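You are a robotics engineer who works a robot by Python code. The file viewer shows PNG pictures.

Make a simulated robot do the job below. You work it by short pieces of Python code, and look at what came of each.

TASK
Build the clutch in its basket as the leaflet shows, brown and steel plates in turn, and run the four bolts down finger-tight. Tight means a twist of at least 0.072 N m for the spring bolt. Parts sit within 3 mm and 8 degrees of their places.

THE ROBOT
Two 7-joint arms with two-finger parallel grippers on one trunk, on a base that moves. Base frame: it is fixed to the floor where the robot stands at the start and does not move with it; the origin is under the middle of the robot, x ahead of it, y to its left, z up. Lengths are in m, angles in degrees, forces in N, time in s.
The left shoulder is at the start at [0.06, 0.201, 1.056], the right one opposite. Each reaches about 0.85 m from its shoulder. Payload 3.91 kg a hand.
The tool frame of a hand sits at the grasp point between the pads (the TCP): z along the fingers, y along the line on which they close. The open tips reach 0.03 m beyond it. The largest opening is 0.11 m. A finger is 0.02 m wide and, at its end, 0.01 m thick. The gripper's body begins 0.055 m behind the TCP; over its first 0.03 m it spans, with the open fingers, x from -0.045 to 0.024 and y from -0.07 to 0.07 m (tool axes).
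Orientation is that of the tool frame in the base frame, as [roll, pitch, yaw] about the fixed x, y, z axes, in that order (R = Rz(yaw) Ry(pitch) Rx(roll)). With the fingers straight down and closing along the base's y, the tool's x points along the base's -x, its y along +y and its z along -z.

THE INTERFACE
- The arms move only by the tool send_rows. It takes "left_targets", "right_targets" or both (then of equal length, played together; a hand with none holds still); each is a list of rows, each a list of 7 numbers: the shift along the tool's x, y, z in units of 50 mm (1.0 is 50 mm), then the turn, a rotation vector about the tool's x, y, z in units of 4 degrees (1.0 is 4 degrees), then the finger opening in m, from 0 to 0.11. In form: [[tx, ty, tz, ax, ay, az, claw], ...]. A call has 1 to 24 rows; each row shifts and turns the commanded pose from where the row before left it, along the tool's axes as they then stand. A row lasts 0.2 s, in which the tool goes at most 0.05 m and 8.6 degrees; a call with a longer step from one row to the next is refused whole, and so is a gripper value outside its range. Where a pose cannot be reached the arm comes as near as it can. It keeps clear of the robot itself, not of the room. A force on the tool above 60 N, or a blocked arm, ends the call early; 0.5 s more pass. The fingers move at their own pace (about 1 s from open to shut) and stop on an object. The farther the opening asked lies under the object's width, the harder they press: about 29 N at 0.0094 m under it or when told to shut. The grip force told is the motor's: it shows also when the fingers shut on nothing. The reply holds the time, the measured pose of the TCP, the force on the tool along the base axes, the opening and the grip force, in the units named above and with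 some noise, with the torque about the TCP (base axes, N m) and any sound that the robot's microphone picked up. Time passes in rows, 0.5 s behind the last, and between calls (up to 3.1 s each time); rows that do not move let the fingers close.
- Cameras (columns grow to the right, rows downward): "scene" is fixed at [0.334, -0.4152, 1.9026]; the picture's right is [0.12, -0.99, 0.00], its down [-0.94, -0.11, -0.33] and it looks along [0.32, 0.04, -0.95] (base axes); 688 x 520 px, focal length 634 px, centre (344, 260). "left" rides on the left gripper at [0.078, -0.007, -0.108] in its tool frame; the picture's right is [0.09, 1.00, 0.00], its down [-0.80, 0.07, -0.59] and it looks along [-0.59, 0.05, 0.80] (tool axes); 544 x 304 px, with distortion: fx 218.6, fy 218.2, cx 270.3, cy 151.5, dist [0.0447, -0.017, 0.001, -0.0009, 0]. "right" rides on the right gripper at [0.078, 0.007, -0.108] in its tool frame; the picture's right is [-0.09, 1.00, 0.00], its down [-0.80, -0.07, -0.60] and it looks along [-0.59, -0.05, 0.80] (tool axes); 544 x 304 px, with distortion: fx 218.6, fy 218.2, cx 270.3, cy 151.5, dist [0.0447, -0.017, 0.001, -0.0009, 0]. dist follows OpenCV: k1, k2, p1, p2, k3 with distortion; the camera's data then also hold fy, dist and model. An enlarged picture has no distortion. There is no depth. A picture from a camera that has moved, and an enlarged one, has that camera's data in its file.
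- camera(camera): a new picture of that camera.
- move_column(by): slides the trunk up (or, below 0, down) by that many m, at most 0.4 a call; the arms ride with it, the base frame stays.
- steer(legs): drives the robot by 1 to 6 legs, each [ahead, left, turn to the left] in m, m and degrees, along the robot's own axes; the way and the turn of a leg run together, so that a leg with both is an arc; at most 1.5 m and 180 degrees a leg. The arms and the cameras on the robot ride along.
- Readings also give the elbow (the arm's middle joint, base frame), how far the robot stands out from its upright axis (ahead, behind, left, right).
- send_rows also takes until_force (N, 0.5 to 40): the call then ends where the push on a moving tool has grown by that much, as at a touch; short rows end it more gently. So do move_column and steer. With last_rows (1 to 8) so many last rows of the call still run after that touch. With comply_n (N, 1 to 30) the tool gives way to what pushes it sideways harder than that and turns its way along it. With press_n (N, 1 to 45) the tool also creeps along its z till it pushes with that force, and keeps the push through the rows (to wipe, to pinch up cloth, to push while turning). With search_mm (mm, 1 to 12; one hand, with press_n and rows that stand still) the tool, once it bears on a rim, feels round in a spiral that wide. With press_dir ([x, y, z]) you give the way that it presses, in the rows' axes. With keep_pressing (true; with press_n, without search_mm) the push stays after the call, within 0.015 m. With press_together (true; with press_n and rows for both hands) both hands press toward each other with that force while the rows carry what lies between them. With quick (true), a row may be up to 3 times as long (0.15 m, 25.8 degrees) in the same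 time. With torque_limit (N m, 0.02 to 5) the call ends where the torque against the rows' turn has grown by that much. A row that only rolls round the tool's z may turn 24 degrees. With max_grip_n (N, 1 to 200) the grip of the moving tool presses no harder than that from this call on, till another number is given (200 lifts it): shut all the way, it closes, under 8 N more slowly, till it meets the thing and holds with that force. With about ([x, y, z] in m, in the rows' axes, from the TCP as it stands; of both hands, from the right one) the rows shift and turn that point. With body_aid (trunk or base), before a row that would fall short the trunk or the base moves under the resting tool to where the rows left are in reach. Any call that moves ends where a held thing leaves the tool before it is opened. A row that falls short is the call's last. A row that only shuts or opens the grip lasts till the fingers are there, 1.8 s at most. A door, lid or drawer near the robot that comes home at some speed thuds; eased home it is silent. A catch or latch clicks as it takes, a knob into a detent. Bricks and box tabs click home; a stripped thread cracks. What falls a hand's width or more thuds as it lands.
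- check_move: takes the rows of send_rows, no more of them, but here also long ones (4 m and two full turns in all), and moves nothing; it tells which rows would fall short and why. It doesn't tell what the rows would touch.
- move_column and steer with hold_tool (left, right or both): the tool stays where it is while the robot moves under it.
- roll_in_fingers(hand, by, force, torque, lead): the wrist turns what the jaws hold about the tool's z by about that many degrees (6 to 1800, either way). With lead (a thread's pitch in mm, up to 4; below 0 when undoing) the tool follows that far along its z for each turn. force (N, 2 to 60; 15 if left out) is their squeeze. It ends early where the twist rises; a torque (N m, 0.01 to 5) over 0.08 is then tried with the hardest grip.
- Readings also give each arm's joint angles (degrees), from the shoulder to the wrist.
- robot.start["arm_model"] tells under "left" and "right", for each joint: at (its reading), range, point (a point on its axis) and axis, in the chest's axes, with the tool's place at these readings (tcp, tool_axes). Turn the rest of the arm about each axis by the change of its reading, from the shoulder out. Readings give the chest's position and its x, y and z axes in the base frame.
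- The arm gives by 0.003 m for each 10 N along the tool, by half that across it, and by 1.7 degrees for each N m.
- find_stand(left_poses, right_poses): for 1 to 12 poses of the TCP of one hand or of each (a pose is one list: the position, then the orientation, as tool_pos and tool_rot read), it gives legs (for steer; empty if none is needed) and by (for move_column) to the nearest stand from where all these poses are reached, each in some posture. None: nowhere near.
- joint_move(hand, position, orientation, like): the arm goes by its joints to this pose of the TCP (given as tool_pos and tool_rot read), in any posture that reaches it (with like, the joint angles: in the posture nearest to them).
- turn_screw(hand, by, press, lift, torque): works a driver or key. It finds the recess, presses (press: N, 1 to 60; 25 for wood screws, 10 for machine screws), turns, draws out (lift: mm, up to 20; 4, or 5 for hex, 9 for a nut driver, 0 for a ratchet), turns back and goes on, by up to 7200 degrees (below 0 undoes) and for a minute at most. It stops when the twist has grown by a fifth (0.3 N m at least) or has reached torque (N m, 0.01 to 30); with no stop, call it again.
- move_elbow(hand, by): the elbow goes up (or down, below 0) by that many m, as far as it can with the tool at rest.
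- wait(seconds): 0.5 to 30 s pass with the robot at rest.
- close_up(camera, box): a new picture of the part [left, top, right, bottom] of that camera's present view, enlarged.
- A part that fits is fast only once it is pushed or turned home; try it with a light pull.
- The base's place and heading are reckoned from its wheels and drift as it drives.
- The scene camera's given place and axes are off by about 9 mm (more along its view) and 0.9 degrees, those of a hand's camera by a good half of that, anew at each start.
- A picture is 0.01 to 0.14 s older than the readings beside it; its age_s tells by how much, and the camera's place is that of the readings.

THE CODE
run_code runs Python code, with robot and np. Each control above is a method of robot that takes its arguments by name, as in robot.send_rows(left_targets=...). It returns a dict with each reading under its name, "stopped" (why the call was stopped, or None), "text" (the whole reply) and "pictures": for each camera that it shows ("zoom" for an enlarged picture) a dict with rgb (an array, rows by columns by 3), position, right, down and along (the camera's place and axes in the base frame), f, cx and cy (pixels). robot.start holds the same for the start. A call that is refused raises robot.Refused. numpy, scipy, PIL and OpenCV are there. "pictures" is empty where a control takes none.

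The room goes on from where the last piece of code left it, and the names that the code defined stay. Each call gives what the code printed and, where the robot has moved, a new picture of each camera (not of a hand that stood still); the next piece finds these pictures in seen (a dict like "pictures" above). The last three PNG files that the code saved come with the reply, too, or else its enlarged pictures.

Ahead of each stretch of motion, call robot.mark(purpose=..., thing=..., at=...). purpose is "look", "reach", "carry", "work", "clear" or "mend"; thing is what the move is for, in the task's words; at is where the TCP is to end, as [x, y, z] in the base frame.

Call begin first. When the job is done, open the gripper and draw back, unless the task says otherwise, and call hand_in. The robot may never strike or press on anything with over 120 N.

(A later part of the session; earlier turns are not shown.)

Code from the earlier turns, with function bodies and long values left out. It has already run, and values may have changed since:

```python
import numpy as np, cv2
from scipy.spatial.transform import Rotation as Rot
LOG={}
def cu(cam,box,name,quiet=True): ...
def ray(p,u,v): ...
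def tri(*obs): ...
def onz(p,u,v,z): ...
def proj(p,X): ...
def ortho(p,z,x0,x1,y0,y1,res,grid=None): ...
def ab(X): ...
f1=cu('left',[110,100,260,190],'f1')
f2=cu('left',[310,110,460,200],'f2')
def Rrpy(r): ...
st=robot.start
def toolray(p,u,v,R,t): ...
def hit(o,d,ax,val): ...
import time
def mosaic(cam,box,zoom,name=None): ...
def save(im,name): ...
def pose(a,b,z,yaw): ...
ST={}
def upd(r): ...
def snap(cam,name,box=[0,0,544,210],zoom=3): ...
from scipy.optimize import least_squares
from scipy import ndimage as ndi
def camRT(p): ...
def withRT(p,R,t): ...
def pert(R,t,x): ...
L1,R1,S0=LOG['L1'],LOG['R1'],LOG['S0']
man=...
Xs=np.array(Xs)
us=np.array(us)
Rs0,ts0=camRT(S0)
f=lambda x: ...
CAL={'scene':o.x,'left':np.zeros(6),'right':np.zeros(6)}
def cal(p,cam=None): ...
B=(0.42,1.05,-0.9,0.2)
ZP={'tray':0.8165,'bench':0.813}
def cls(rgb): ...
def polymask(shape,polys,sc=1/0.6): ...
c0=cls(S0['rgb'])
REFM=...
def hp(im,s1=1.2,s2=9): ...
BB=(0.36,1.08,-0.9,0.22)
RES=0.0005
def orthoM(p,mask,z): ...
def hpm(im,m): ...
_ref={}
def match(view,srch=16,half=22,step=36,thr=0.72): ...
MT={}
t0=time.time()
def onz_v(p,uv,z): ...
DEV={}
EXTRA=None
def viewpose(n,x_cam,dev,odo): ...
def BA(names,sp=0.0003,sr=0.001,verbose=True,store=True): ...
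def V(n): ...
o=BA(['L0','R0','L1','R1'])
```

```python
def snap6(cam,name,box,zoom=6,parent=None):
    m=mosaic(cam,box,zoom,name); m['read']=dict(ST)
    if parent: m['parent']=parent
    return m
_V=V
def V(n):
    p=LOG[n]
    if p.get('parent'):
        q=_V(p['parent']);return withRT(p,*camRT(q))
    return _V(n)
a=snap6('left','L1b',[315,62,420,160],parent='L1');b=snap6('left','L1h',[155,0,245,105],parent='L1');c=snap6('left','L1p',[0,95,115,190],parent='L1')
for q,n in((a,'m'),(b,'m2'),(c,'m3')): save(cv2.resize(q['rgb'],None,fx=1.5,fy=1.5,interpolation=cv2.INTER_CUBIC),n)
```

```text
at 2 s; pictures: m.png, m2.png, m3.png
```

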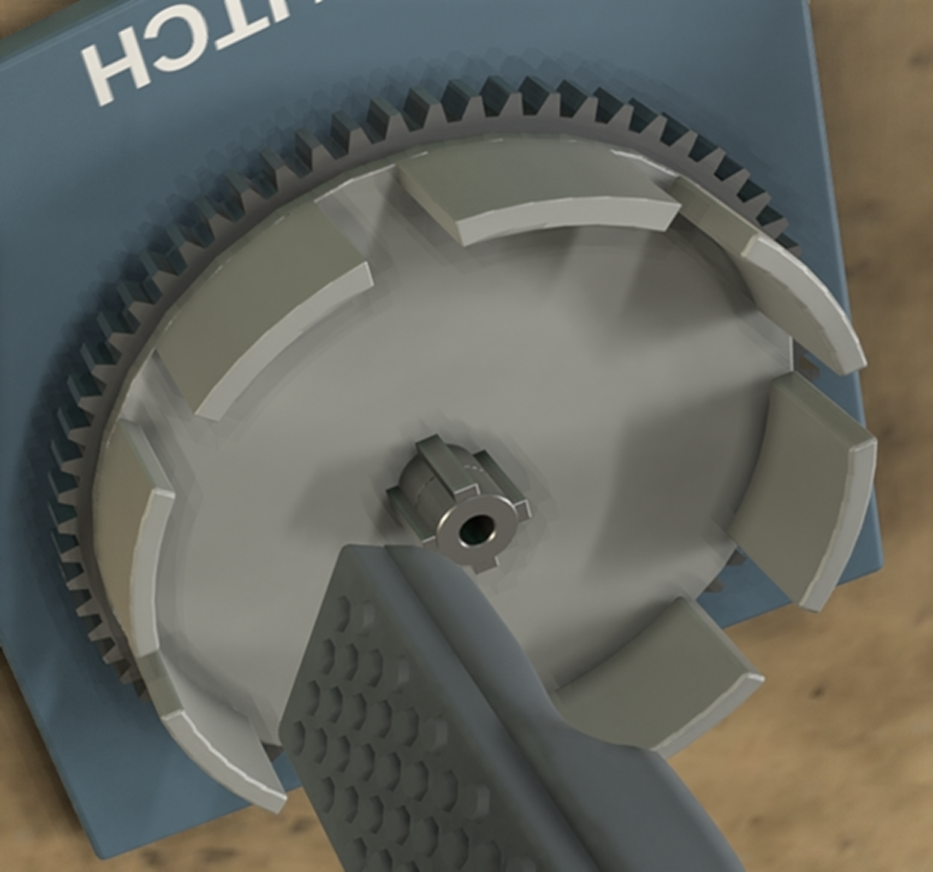

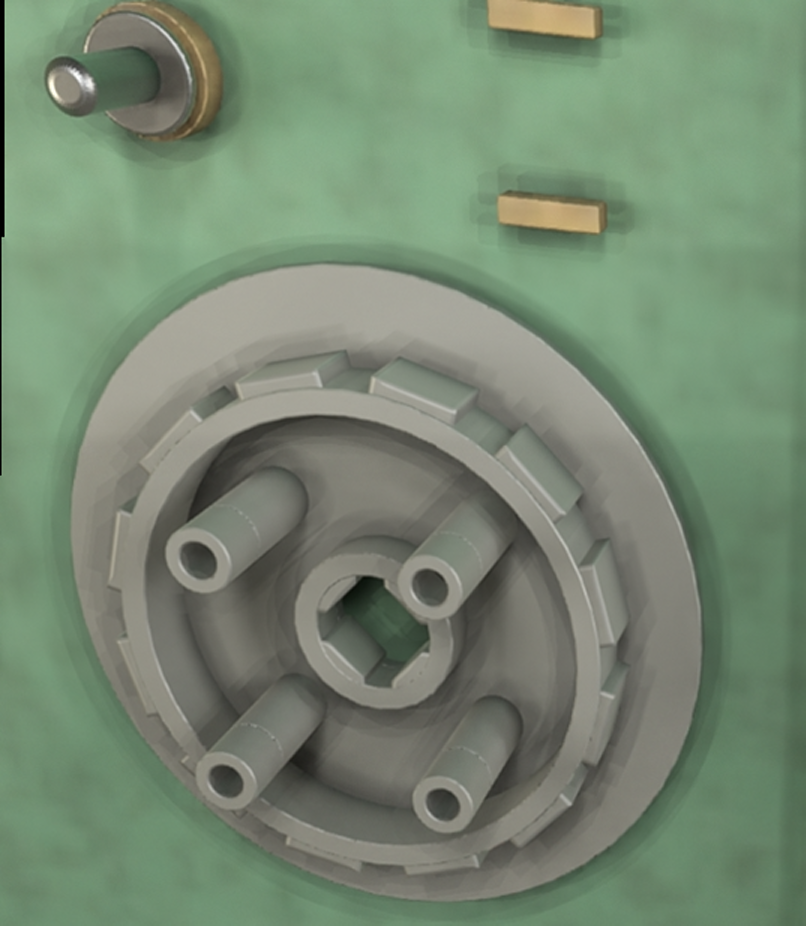

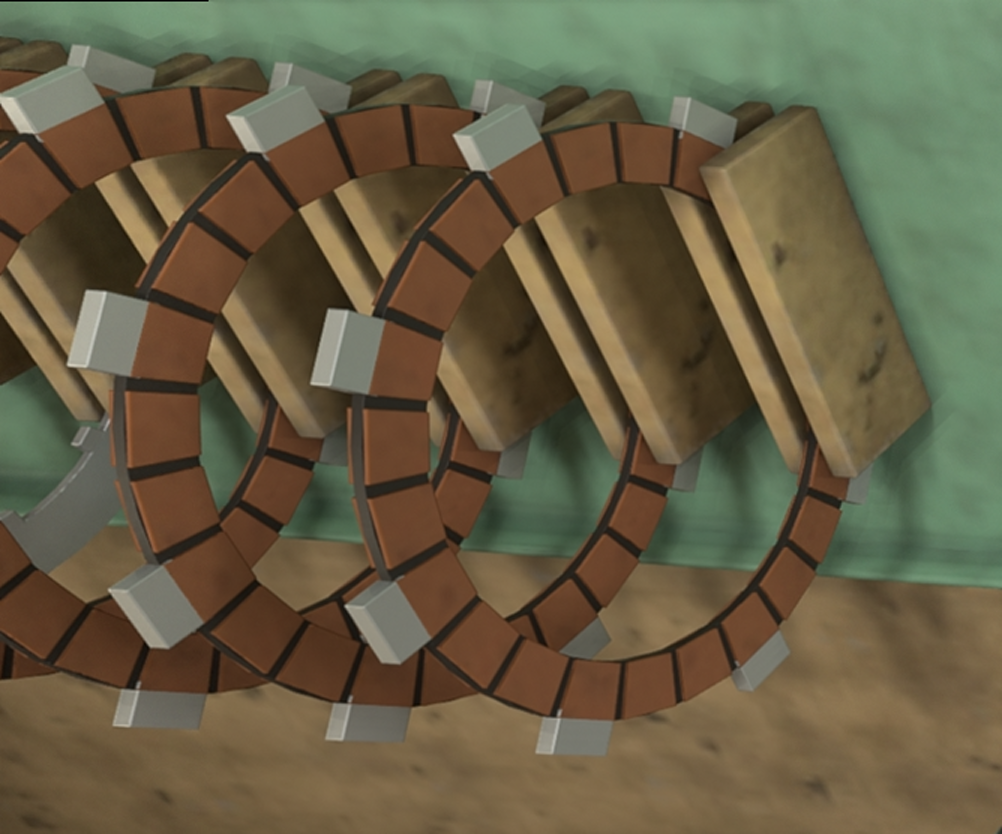

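```python
def T(*obs): 
    X,e=tri(*[(V(n),u,v) for n,u,v in obs]);return X,e
print(T(('Sb',329.5,272.5),('L1b',478/1.5,529/1.5)))
print(T(('Sb',357,443),('L1b',373/1.5,285/1.5)));print(T(('Sb',459,396),('L1b',214/1.5,421/1.5)))
print(T(('Sb',357,457),('L1b',367/1.5,262/1.5)))
print(T(('Sb',342,69),('L1b',666/1.5,752/1.5)))
def circ(c,r,a0=0,a1=360,n=None,R=None):
    n=n or max(4,int(abs(a1-a0)*np.pi/180*r/0.001));t=np.radians(np.linspace(a0,a1,n))
    P=np.stack([r*np.cos(t),r*np.sin(t),0*t],1)
    return np.array(c)+(P if R is None else P@R.T)
def seg(a,b,n=None,trim=0.12):
    a=np.array(a,float);b=np.array(b,float);n=n or max(3,int(np.linalg.norm(b-a)/0.0007));t=np.linspace(trim,1-trim,n)[:,None];return a+(b-a)*t
def pol(c,r,ang,dz=0,tan=0):
    a=np.radians(ang);return np.array([c[0]+r*np.cos(a)-tan*np.sin(a),c[1]+r*np.sin(a)+tan*np.cos(a),c[2]+dz])
def overlay(p,lines,box=None,sc=2,col=(255,0,255),dots=True,marg=25):
    if box is None:
        uv=proj(p,np.vstack(lines));box=[max(0,int(uv[:,0].min()-marg)),max(0,int(uv[:,1].min()-marg)),min(p['rgb'].shape[1],int(uv[:,0].max()+marg)),min(p['rgb'].shape[0],int(uv[:,1].max()+marg))]
    if sc is None: sc=min(1000/(box[2]-box[0]),1000/(box[3]-box[1]))
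    im=cv2.resize(p['rgb'][box[1]:box[3],box[0]:box[2]],None,fx=sc,fy=sc,interpolation=cv2.INTER_CUBIC).copy()
    for L in lines:
        uv=(proj(p,L)-box[:2])*sc-0.5
        if dots:
            for q in uv: cv2.circle(im,(int(q[0]*16),int(q[1]*16)),12,col,-1,cv2.LINE_AA,4)
        else: cv2.polylines(im,[(uv*16).astype(np.int32)],False,col,1,cv2.LINE_AA,4)
    return im
def hcat(ims):
    h=max(i.shape[0] for i in ims);return np.hstack([np.pad(i,((0,h-i.shape[0]),(0,4),(0,0))) for i in ims])
def efit(model,x0,views,ws=(6,3,2,1.5),free=None,prior=None,verbose=True,gmin=2.0,chan=None):
    # model(x,view index)->list of polylines; ws: search widths in px
    x=np.array(x0,float);free=list(range(len(x))) if free is None else list(free)
    G=[cv2.GaussianBlur((chan(p['rgb']) if chan else p['rgb']).astype(np.float32).reshape(p['rgb'].shape[0],p['rgb'].shape[1],-1),(0,0),0.7) for p in views]
    G=[g.reshape(g.shape[0],g.shape[1],-1) for g in G]
    for w in ws:
        obs=[]
        for k,(p,g) in enumerate(zip(views,G)):
            Ls=model(x,k);U=[proj(p,L) for L in Ls];Tn=np.vstack([np.gradient(u,axis=0) for u in U]);U=np.vstack(U)
            N=np.stack([-Tn[:,1],Tn[:,0]],1);N/=np.linalg.norm(N,axis=1,keepdims=True)+1e-9
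            s=np.arange(-w-0.5,w+0.51,0.25);Q=U[:,None]+s[None,:,None]*N[:,None]
            Tt=np.stack([N[:,1],-N[:,0]],1)
            prof=sum(np.stack([ndi.map_coordinates(g[...,c],[Q[...,1]+d*Tt[:,1:2]-0.5,Q[...,0]+d*Tt[:,0:1]-0.5],order=1,mode='nearest') for c in range(g.shape[2])],-1) for d in(-1,0,1))/3
            gr=np.sqrt(((prof[:,4:]-prof[:,:-4])**2).mean(-1));ss=s[2:-2]
            j=(gr*np.exp(-0.5*(ss/w)**2)).argmax(1);i=np.arange(len(j))
            for _ in range(3):
                j=np.clip(j,1,len(ss)-2);j=j+np.argmax(np.stack([gr[i,j-1],gr[i,j],gr[i,j+1]],1),1)-1
            ok=(j>0)&(j<len(ss)-1)&(gr[i,j]>gmin)&(U[:,0]>2)&(U[:,1]>2)&(U[:,0]<g.shape[1]-2)&(U[:,1]<g.shape[0]-2);j=np.clip(j,1,len(ss)-2)
            den=gr[i,j-1]-2*gr[i,j]+gr[i,j+1];off=ss[j]+0.25*np.clip(0.5*(gr[i,j-1]-gr[i,j+1])/np.where(abs(den)<1e-6,-1e-6,den),-1,1)
            obs.append((U+off[:,None]*N,N,ok))
        def res(xf):
            xx=x.copy();xx[free]=xf;o=[]
            for k,(p,(Q,N,ok)) in enumerate(zip(views,obs)):
                o.append((((proj(p,np.vstack(model(xx,k)))-Q)*N).sum(1))[ok])
            if prior: o.append(prior(xx))
            return np.concatenate(o)
        o=least_squares(res,x[free],loss='cauchy',f_scale=max(0.5,w/4),x_scale='jac');x[free]=o.x
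    if verbose: print('fit: n %d, med %.2f px, inliers %.2f'%(len(o.fun),np.median(abs(o.fun)),np.mean(abs(o.fun)<0.8)))
    return x
```

```text
(array([ 0.7449, -0.125 ,  0.8773]), [0.0, 0.0])
(array([ 0.6913, -0.1444,  0.8843]), [0.0, 0.0])
(array([ 0.7091, -0.1704,  0.8839]), [0.1, 0.1])
(array([ 0.687 , -0.1453,  0.8847]), [0.0, 0.0])
(array([ 0.7974, -0.1085,  0.891 ]), [13.6, 13.6])
at 2 s; pictures: none, as the robot has not moved
```

```python
def m_basket(x,k=0):
    cx,cy,z,ri,ro,ang,hw,zs,rh,rs,ka,kw,kr=x;c=np.array([cx,cy,z]);L=[]
    for i in range(8):
        a=ang+45*i;di=np.degrees(np.arcsin(hw/ri));do=np.degrees(np.arcsin(hw/ri))
        L+=[circ(c,ri,a+di+2,a+45-di-2,14),circ(c,ro,a+do+2,a+45-do-2,14)]
        for s in(1,-1): L.append(seg(pol(c,ri,a+s*di),pol(c,ro,a+s*do),4,0.2))
    cs=np.array([cx,cy,zs]);L.append(circ(cs,rh,0,345,24))
    for i in range(4):
        a=ka+90*i;L.append(circ(cs,rs,a+25,a+65,5))
    return L
xb=np.array([0.7449,-0.125,0.8842,0.0573,0.0617,-167.0,0.0070,0.8773,0.003,0.007,-167,0.002,0.009])
vb=[V('Sb'),V('L1b')]
xb=efit(m_basket,xb,vb,ws=(6,4,2,1.5),free=range(10));print(xb*[1e3,1e3,1e3,1e3,1e3,1,1e3,1e3,1e3,1e3,1,1e3,1e3])
save(hcat([overlay(v,m_basket(xb),sc=1.8) for v in vb]),'m')
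def m_hub(x,k=0):
    cx,cy,zf,rf,zw,rwi,rwo,zp,rp,rpo,rpi,ang,zb,rb=x;L=[]
    L+=[circ([cx,cy,zf],rf,0,357,120),circ([cx,cy,zw],rwi,0,357,100),circ([cx,cy,zw],rwo,0,357,100),circ([cx,cy,zb],rb,0,355,50)]
    for i in range(4):
        c=pol([cx,cy,zp],rp,ang+90*i);L+=[circ(c,rpo,0,345,24),circ(c,rpi,0,340,18)]
    return L
Sh=V('Sh');save(Sh,'m2')
```

```text
fit: n 570, med 0.25 px, inliers 0.89
[ 744.2673 -125.7289  886.6341   57.4097   61.789  -167.2699    6.7248  878.696     2.9471    7.0699 -167.        2.        9.    ]
at 2 s; pictures: m.png, m2.png
```

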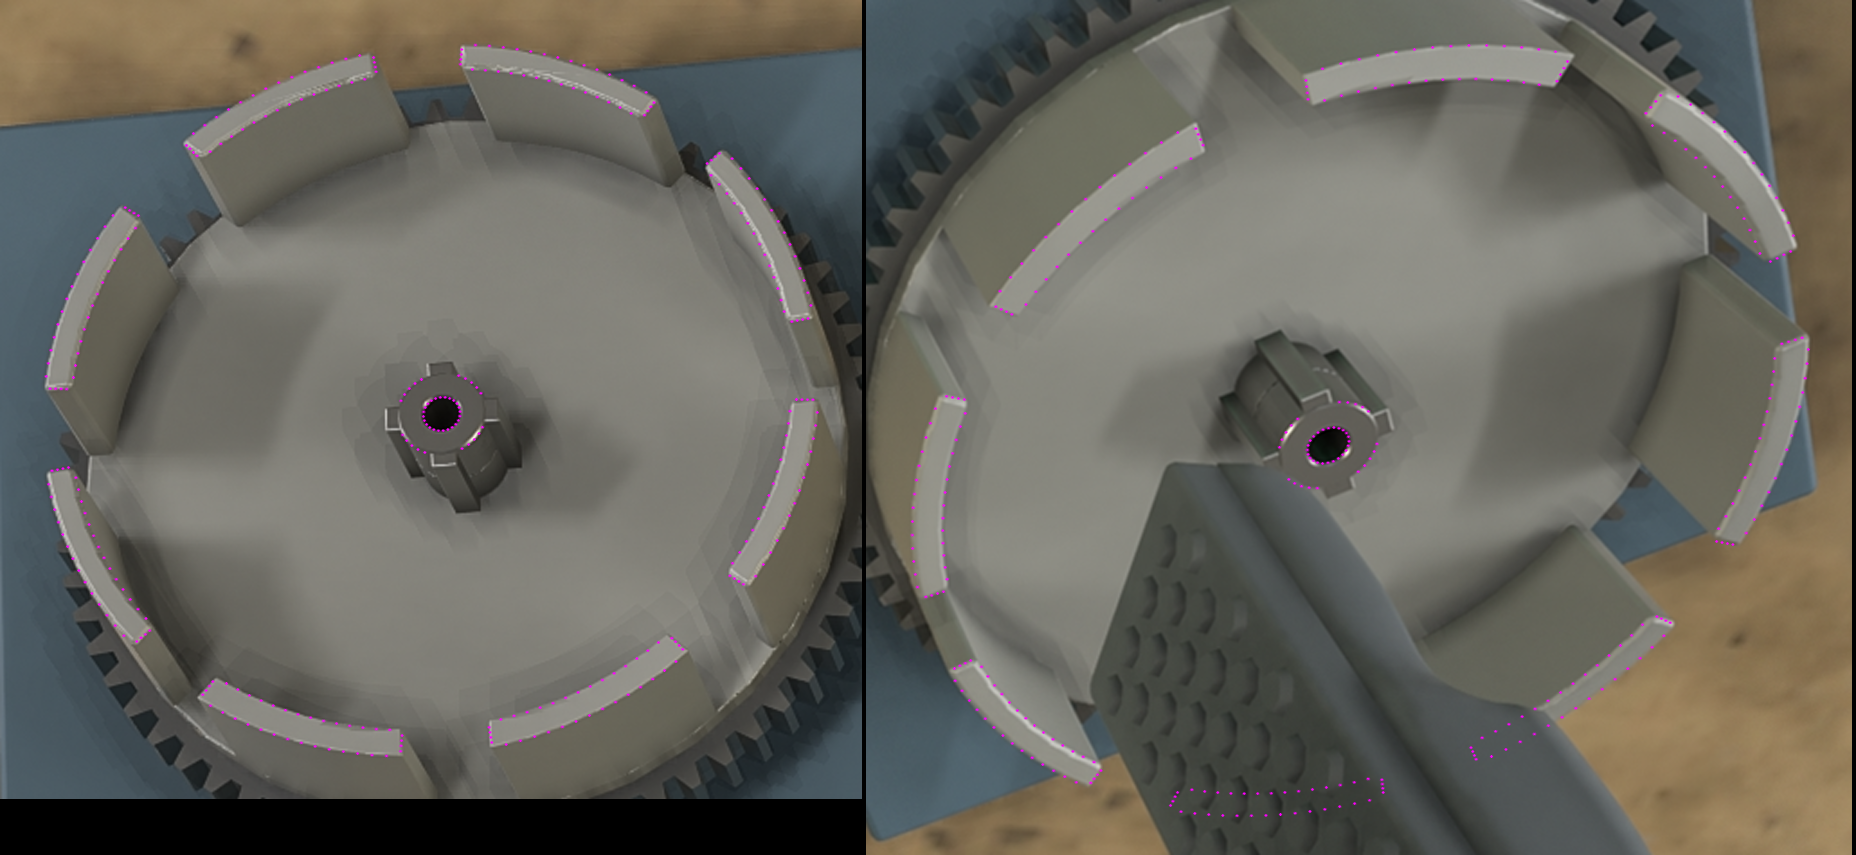

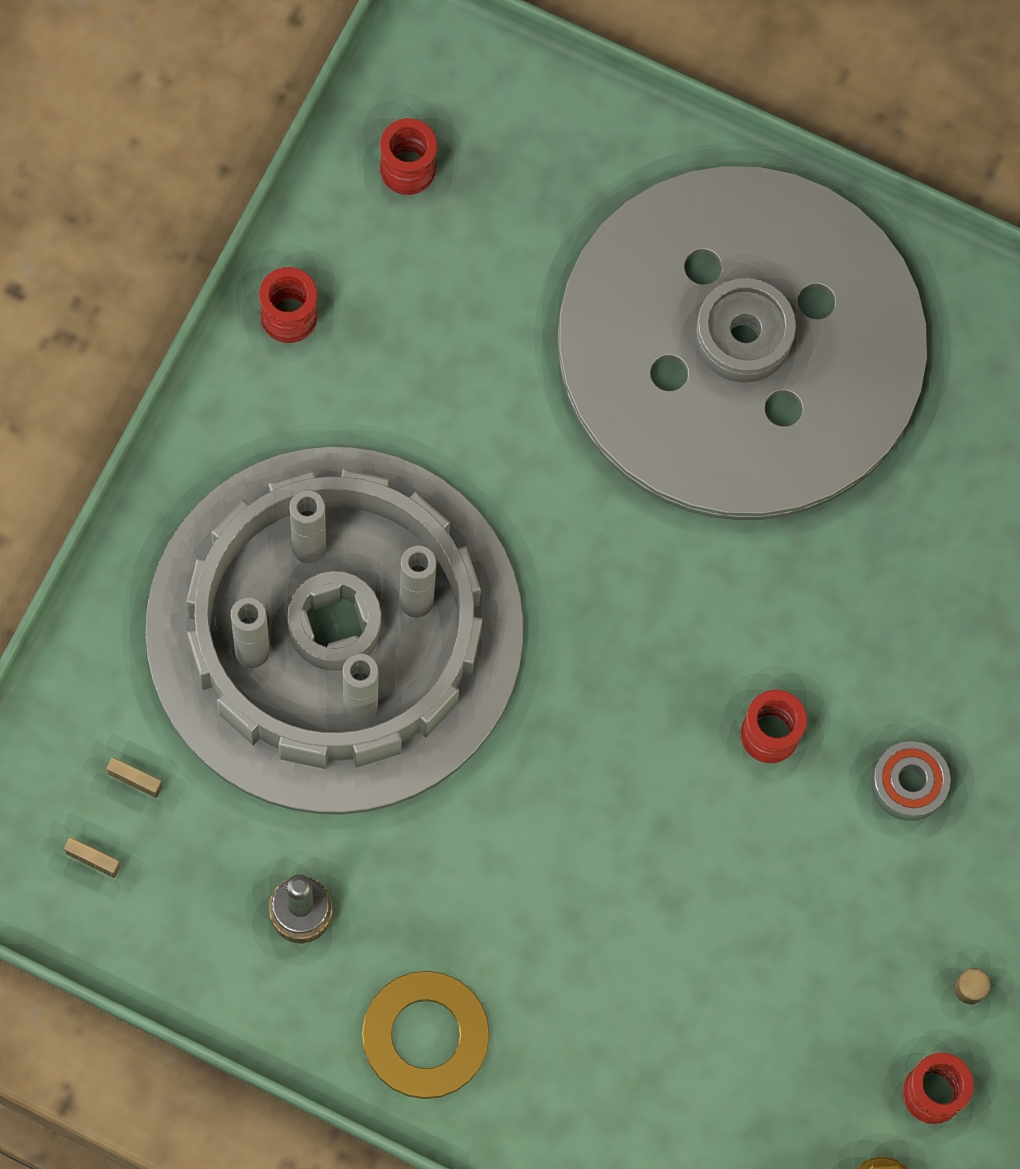

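```python
ps=[T(('Sh',*s),('L1h',l[0]/1.5,l[1]/1.5)) for s,l in [((306.5,507),(443,802)),((417.5,561),(226,780)),((359.5,669),(197,560)),((247.5,613),(429,586))]]
for p in ps: print(p)
c=np.mean([p[0] for p in ps],0);print(c,[np.degrees(np.arctan2(*(p[0]-c)[[1,0]])) for p in ps])
print('boss',T(('Sh',334,614),('L1h',374/1.5,630/1.5)),'wall',T(('Sh',334,611),('L1h',359/1.5,628/1.5)))
xh=np.array([c[0],c[1],0.8197,0.0555,0.840,0.0366,0.0405,c[2],0.0252,0.005,0.0027,26.,0.835,0.0136])
vh=[V('Sh'),V('L1h')]
xh[11]=np.degrees(np.arctan2(*(ps[0][0]-c)[[1,0]]))
xh=efit(m_hub,xh,vh,ws=(6,4,2,1.5));print(xh*np.r_[[1e3]*11,1,1e3,1e3])
save(hcat([overlay(v,m_hub(xh),sc=2) for v in vh]),'m')
```

```text
(array([ 0.6414, -0.3592,  0.8626]), [0.2, 0.2])
(array([ 0.629 , -0.3923,  0.8633]), [0.3, 0.3])
(array([ 0.5957, -0.3798,  0.8641]), [0.2, 0.2])
(array([ 0.6081, -0.3465,  0.8638]), [0.3, 0.3])
[ 0.6185 -0.3694  0.8635] [np.float64(24.230218455940975), np.float64(-65.4863126287566), np.float64(-155.71925033422656), np.float64(114.44085386046685)]
boss (array([ 0.6187, -0.3695,  0.8329]), [0.4, 0.4]) wall (array([ 0.6171, -0.3696,  0.8394]), [1.1, 1.1])
fit: n 1050, med 0.24 px, inliers 0.92
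[ 618.7138 -369.7087  820.245    55.2603  838.9419   36.2486   40.1157  862.6369   25.1716    4.946     2.8136   24.3491  832.4296   13.4663]
at 2 s; pictures: m.png
```

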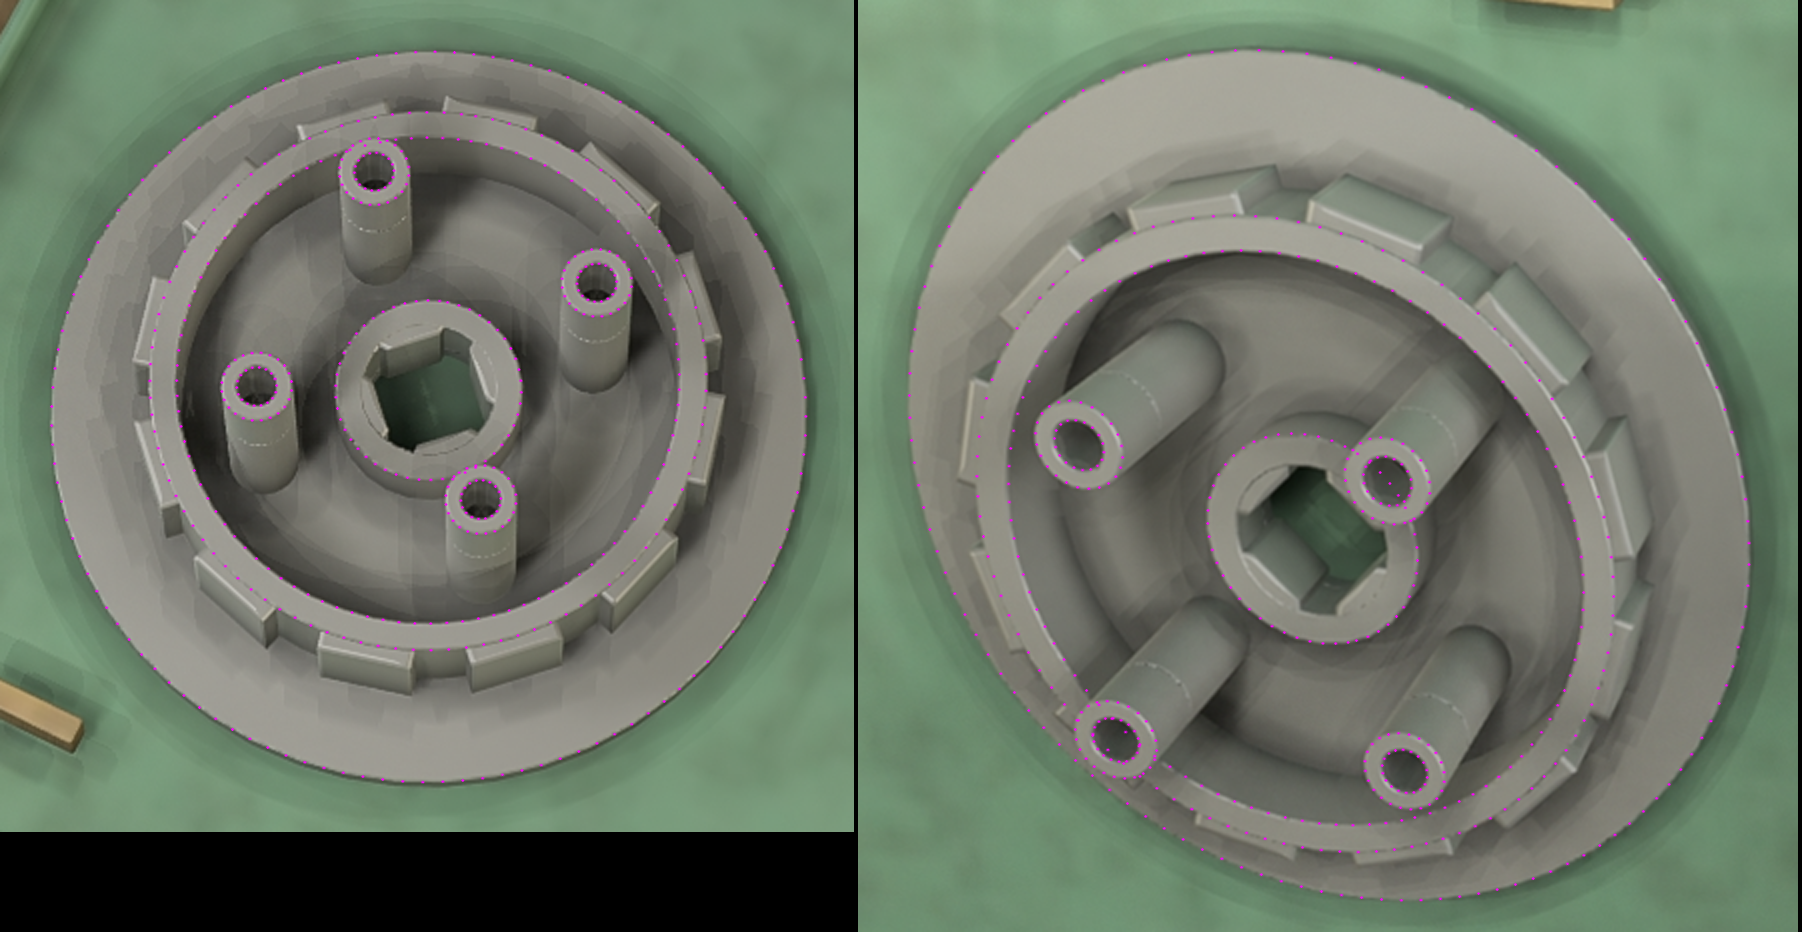

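```python
Sp=V('Sp');save(Sp,'m2')
def m_wash(x,k=0): return [circ(x[:3],x[3],0,355,60),circ(x[:3],x[4],0,350,40)]
w0=onz(V('Sh'),425.5,1034,0.8180);print(w0)
vw=[V('Sh'),V('L0'),V('R1'),V('R0')]
xw=efit(m_wash,np.r_[w0,0.018,0.010],vw,ws=(4,2,1.5));print(xw*1e3)
save(hcat([overlay(v,m_wash(xw),sc=3) for v in vw]),'m')
```

```text
[ 0.5037 -0.4097  0.818 ]
fit: n 380, med 0.34 px, inliers 0.82
[ 503.6456 -409.8996  818.4523   17.9065    9.8388]
at 2 s; pictures: m2.png, m.png
```

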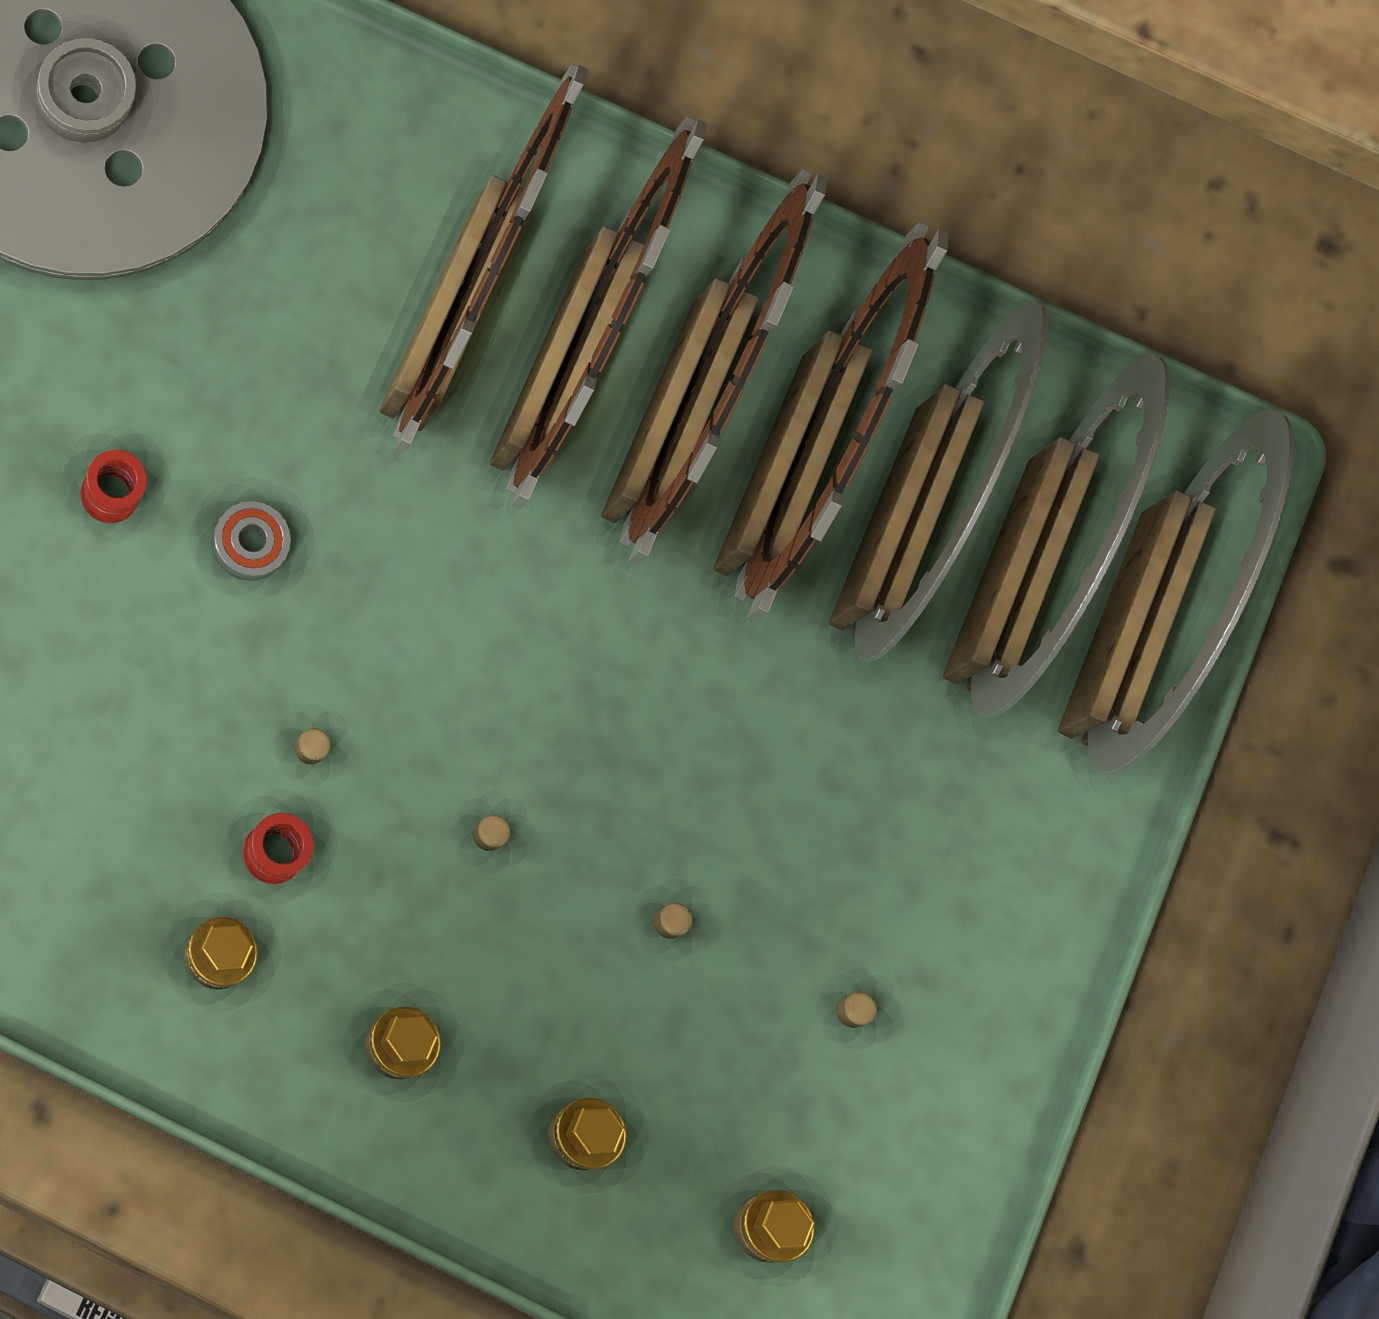

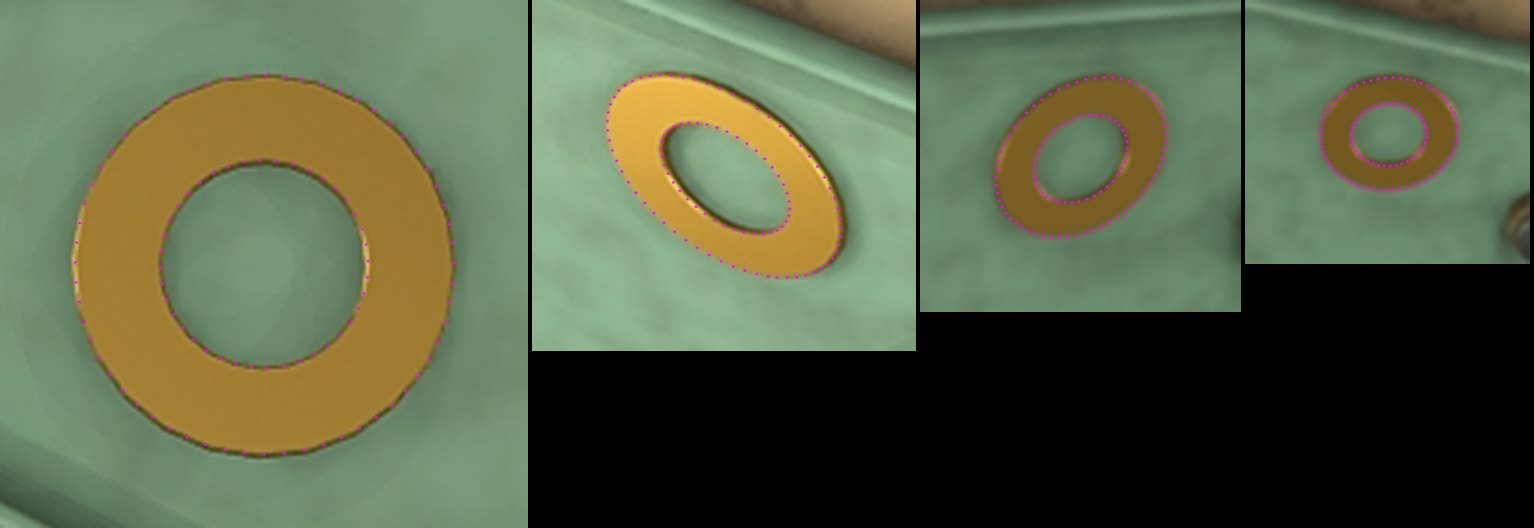

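```python
from scipy.spatial.transform import Slerp
def Rdown(yaw,tilt=0,roll=0):
    # fingers down; yaw as in tool_rot; tilt about the tool's y, roll about the tool's x
    return Rrpy([180,0,yaw])@Rot.from_euler('y',tilt,degrees=True).as_matrix()@Rot.from_euler('x',roll,degrees=True).as_matrix()
def meas(h): return np.array(ST[h+'_tool_pos']),Rrpy(ST[h+'_tool_rot'])
CMD={h:meas(h) for h in('left','right')};OPEN={'left':0.11,'right':0.11}
def angle(A,B): return np.degrees(Rot.from_matrix(A.T@B).magnitude())
def plan(h,wps,v=0.04,w=7.0,n=None,rnd=0.02,start=None,o0=None,ease=True):
    # wps: list of (pos,R,opening); returns list of poses, one a row
    p0,R0=start or CMD[h];P=[(np.array(p0),R0,OPEN[h] if o0 is None else o0)]
    for p,R,o in wps: P.append((np.array(p,float),P[-1][1] if R is None else R,P[-1][2] if o is None else o))
    d=[max(np.linalg.norm(b[0]-a[0])/v,angle(a[1],b[1])/w,1e-3) for a,b in zip(P,P[1:])];s=np.r_[0,np.cumsum(d)]
    N=600;u=np.linspace(0,s[-1],N)
    pos=np.stack([np.interp(u,s,[p[0][i] for p in P]) for i in range(3)],1);op=np.interp(u,s,[p[2] for p in P])
    q=Slerp(s,Rot.from_matrix([p[1] for p in P]))(u).as_quat()
    for i in range(1,N):
        if q[i]@q[i-1]<0:q[i]*=-1
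    if len(P)>2 and rnd:
        k=int(min(rnd/v,0.9*min(d[0],d[-1]))/s[-1]*N)
        if k>1:
            def sm(A):
                E=np.vstack([2*A[0]-A[k:0:-1],A,2*A[-1]-A[-2:-k-2:-1]]);ker=np.ones(2*k+1)/(2*k+1)
                return np.stack([np.convolve(E[:,i],ker,'valid') for i in range(A.shape[1])],1)
            pos=sm(pos);q=sm(q)
    n=n or int(np.ceil(s[-1]+(2 if ease else 0)))
    if ease and n>2:
        vel=np.minimum(np.minimum(np.arange(n)+0.8,n-np.arange(n)-0.4)/2.2,1.0)
    else: vel=np.ones(n)
    f=np.cumsum(vel)/vel.sum()*(N-1);I=np.arange(N)
    it=lambda A,x:np.array([np.interp(x,I,A[:,i]) for i in range(A.shape[1])])
    return [(it(pos,x),Rot.from_quat(it(q,x)).as_matrix(),float(np.interp(x,I,op))) for x in f]
def torows(h,poses,start=None):
    p0,R0=start or CMD[h];rows=[]
    for p,R,o in poses:
        rows.append([float(x) for x in np.r_[R0.T@(p-p0)/0.05,np.degrees(Rot.from_matrix(R0.T@R).as_rotvec())/4,min(max(o,0),0.11)]]);p0,R0=p,R
    return rows
HIST=[]
def show(hs,r):
    print('t',r.get('t'),'stopped:',r['stopped'],{k:v for k,v in r.items() if k not in KNOWN})
    for h in hs: print(' ',h,'pos',ST[h+'_tool_pos'],'rot',ST[h+'_tool_rot'],'F',ST[h+'_force'],'T',ST[h+'_wrist_torque'],'open',ST[h+'_opening'],'grip',ST[h+'_grasp_force'],'\n    q',ST[h+'_joint angles'],'elbow',ST[h+'_elbow'],'err',np.round((meas(h)[0]-CMD[h][0])*1e3,1),'chest z',ST['chest position'][2])
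KNOWN=set(st.keys())
def run(left=None,right=None,quiet=False,**kw):
    PL={h:p for h,p in(('left',left),('right',right)) if p}
    n=max(len(p) for p in PL.values())
    for h in PL: PL[h]=PL[h]+[PL[h][-1]]*(n-len(PL[h]))
    for i in range(0,n,24):
        args={h+'_targets':torows(h,PL[h][i:i+24]) for h in PL}
        r=upd(robot.send_rows(**args,**kw));HIST.append((args,kw,{k:v for k,v in r.items() if k!='pictures'}))
        for h in PL:
            p,R,o=PL[h][i:i+24][-1];OPEN[h]=o
            CMD[h]=(p,R) if not(r['stopped'] or kw.get('press_n') or kw.get('comply_n')) else meas(h)
        if r['stopped']: break
    if not quiet: show(PL,r)
    return r
def check(left=None,right=None):
    for h,p in(('left',left),('right',right)):
        if p:
            k=int(np.ceil(len(p)/24));pp=p[::-1][::k][::-1]
            print(h,len(p),'rows:',robot.check_move(**{h+'_targets':torows(h,pp)})['text'])
WASH=xw[:3].copy()
tgt=np.array([WASH[0],WASH[1],ZP['tray']+0.03+0.055])
pl=plan('left',[(tgt,Rdown(185),0.05)])
check(left=pl)
robot.mark(purpose='reach',thing='washer',at=list(tgt))
r=run(left=pl)
```

```text
left 9 rows: every row is in reach
t 5.1 stopped: None {"left joints allow a turn about the tool's z of": [280.0, -120.0]}
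  left pos [0.501, -0.4078, 0.9003] rot [-179.8, 0.1, -174.9] F [-0.2, -0.5, -1.0] T [0.02, -0.04, 0.04] open 0.0497 grip 0.1 
    q [-55.9, 67.0, -6.2, 70.7, -7.5, 58.5, 81.8] elbow [0.4402, -0.1475, 1.2668] err [-2.6  2.1 -1.4] chest z 1.0553
at 5 s; pictures: scene, left
```

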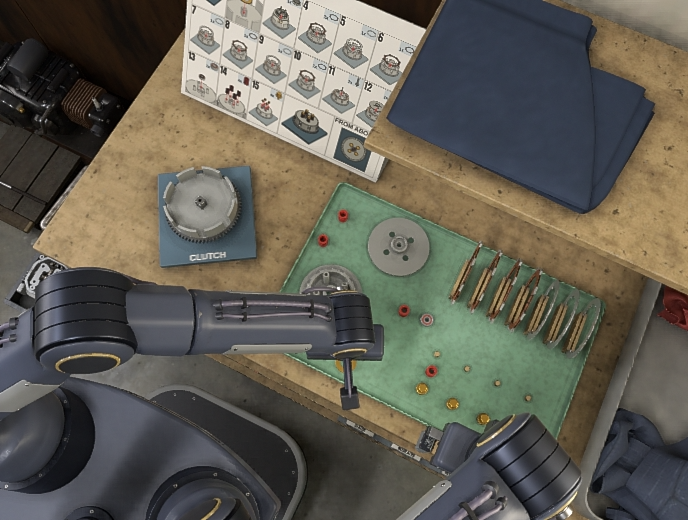

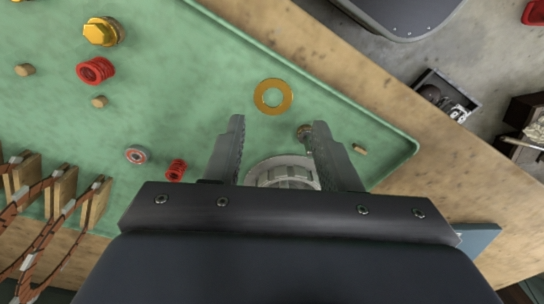

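```python
def addview(cam,name,box=[0,0,544,195],zoom=3,ba=True,srch=14):
    snap(cam,name,box,zoom);MT[name]=match(V(name),srch=srch,thr=0.75)
    if ba: NAMES.append(name)
    return LOG[name]
NAMES=['L0','R0','L1','R1']
m=addview('left','L2');print(len(MT['L2']))
o=BA(NAMES,sp=0.0005,sr=0.0012)
snap6('left','L2f',[205,70,365,190],parent='L2')
save(m,'m');save(cv2.resize(LOG['L2f']['rgb'],None,fx=1.6,fy=1.6,interpolation=cv2.INTER_CUBIC),'m2')
R=Rrpy(ST['left_tool_rot']);t=np.array(ST['left_tool_pos']);print(R.T@(m['position']-t),R.T@m['right'],R.T@m['down'],R.T@m['along'])
print(robot.camera(camera='left')['text'])
```

```text
60
scene [ -4.6157   3.4099   3.3307 -19.7711  16.5007   6.179 ] 
  sd [2.3796 2.0828 3.4454 1.0698 1.4696 3.3375]
left [-3.7907 -1.7197 -6.3409  5.3018  1.6784  4.2999] 
  sd [1.9134 2.2881 2.4053 0.9641 2.1601 2.8812]
right [-1.4403 -5.1942  0.4156  3.1879 -5.5717  0.7386] 
  sd [2.2407 2.3284 2.5205 0.9881 2.2138 2.9057]
z [0.8171 0.8131] [3.0091 3.0149] odo [-0.4894  0.2832  2.0816]
L0 [ 0.14 -0.03 -0.38 -1.02  0.53 -0.37] med resid mm 0.042 133
R0 [-0.14  0.03  0.28 -0.03  0.34  0.71] med resid mm 0.068 147
L1 [-0.17  0.43 -0.02  0.81 -0.24 -0.09] med resid mm 0.050 279
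R1 [ 0.05 -0.07 -0.33 -0.17 -0.24 -0.81] med resid mm 0.069 200
L2 [ 0.12 -0.37  0.46  0.33 -0.39  0.41] med resid mm 0.098 60
[ 0.0768 -0.0077 -0.1065] [ 0.0888  0.996  -0.0002] [-0.8012  0.0713 -0.5942] [-0.5917  0.0529  0.8044]
taken
at 5 s; pictures: m.png, m2.png
```

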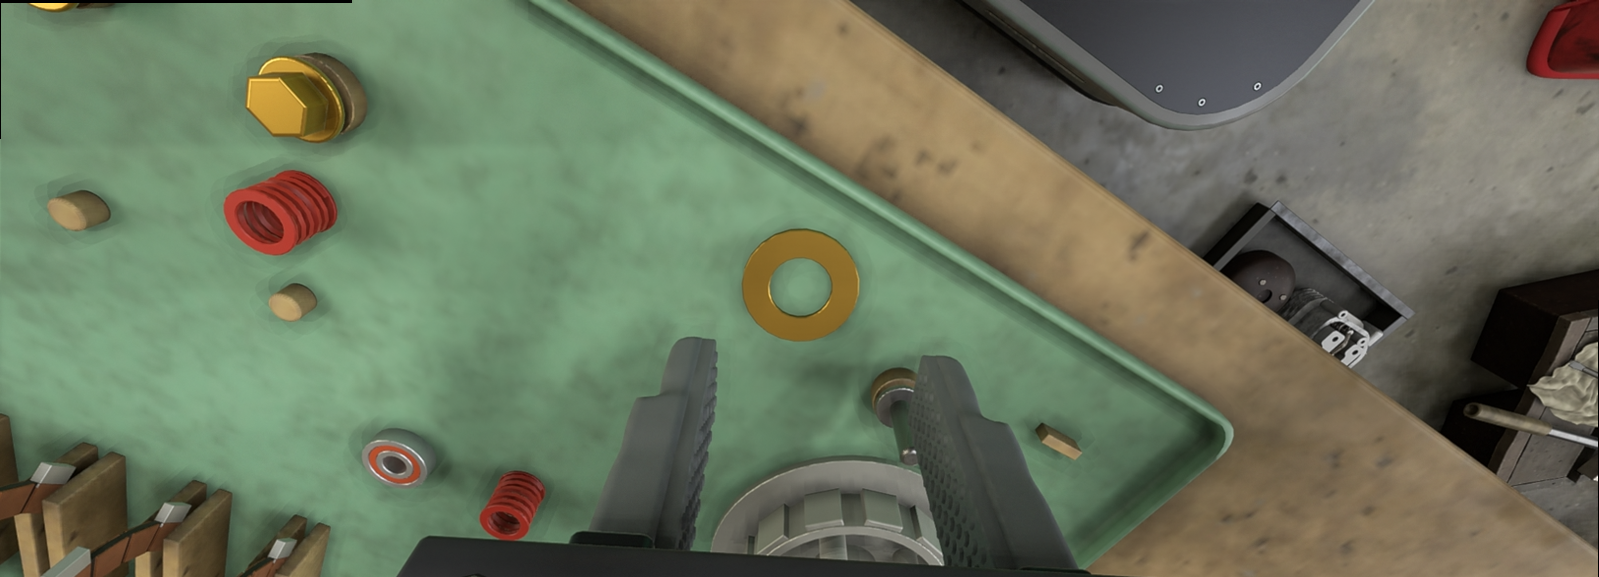

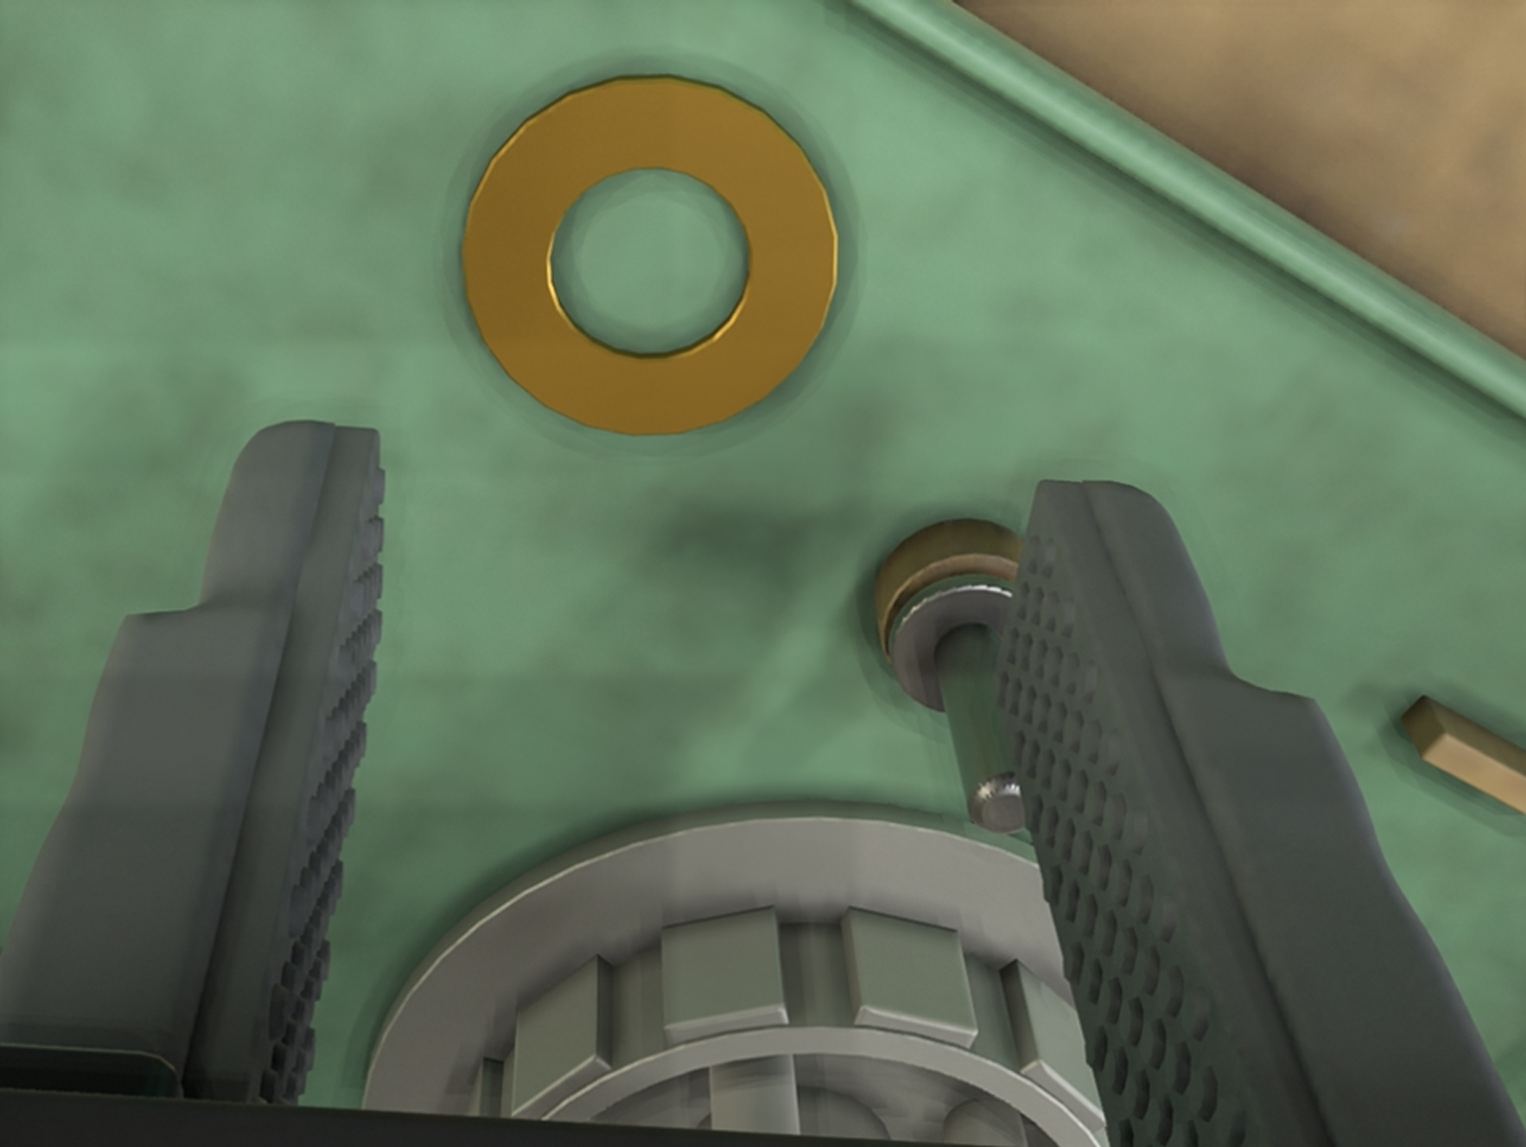

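```python
def nominal(h):
    s=1 if h=='left' else -1
    r_=np.array([s*np.sin(np.radians(5)),np.cos(np.radians(5)),0]);hz=np.array([-r_[1],r_[0],0])
    al=0.5949*hz+np.array([0,0,0.8038]);al/=np.linalg.norm(al)
    return np.stack([r_,np.cross(al,r_),al],1),np.array([0.0778,-s*0.0068,-0.1078])
NOM={h:nominal(h) for h in('left','right')}
def pick(im,pts,half=22,sc=10):
    out=[]
    for u,v in pts:
        M=np.array([[sc,0,half*sc-0.5-sc*(u-0.5)],[0,sc,half*sc-0.5-sc*(v-0.5)]],float)
        c=cv2.warpAffine(im,M,(2*half*sc,2*half*sc),flags=cv2.INTER_CUBIC)
        c=np.clip((c.astype(float)-np.percentile(c,1))*255/(np.percentile(c,99)-np.percentile(c,1)),0,255).astype(np.uint8)
        cv2.drawMarker(c,(half*sc,half*sc),(255,0,255),cv2.MARKER_CROSS,14,1);out.append(c)
    return out
F2=LOG['L2f']
save(np.vstack([hcat(pick(F2['rgb'],[(378/1.6,430/1.6),(1039/1.6,481/1.6),(998/1.6,690/1.6),(128/1.6,615/1.6)])),
     hcat(pick(f1['rgb'],[(329,39),(338,115)])+pick(f2['rgb'],[(169,44),(144,114)]))]),'m')
print(F2['f'],f1['f'],f2['f'])
```

```text
1311.6 746.2 746.9
at 5 s; pictures: m.png
```

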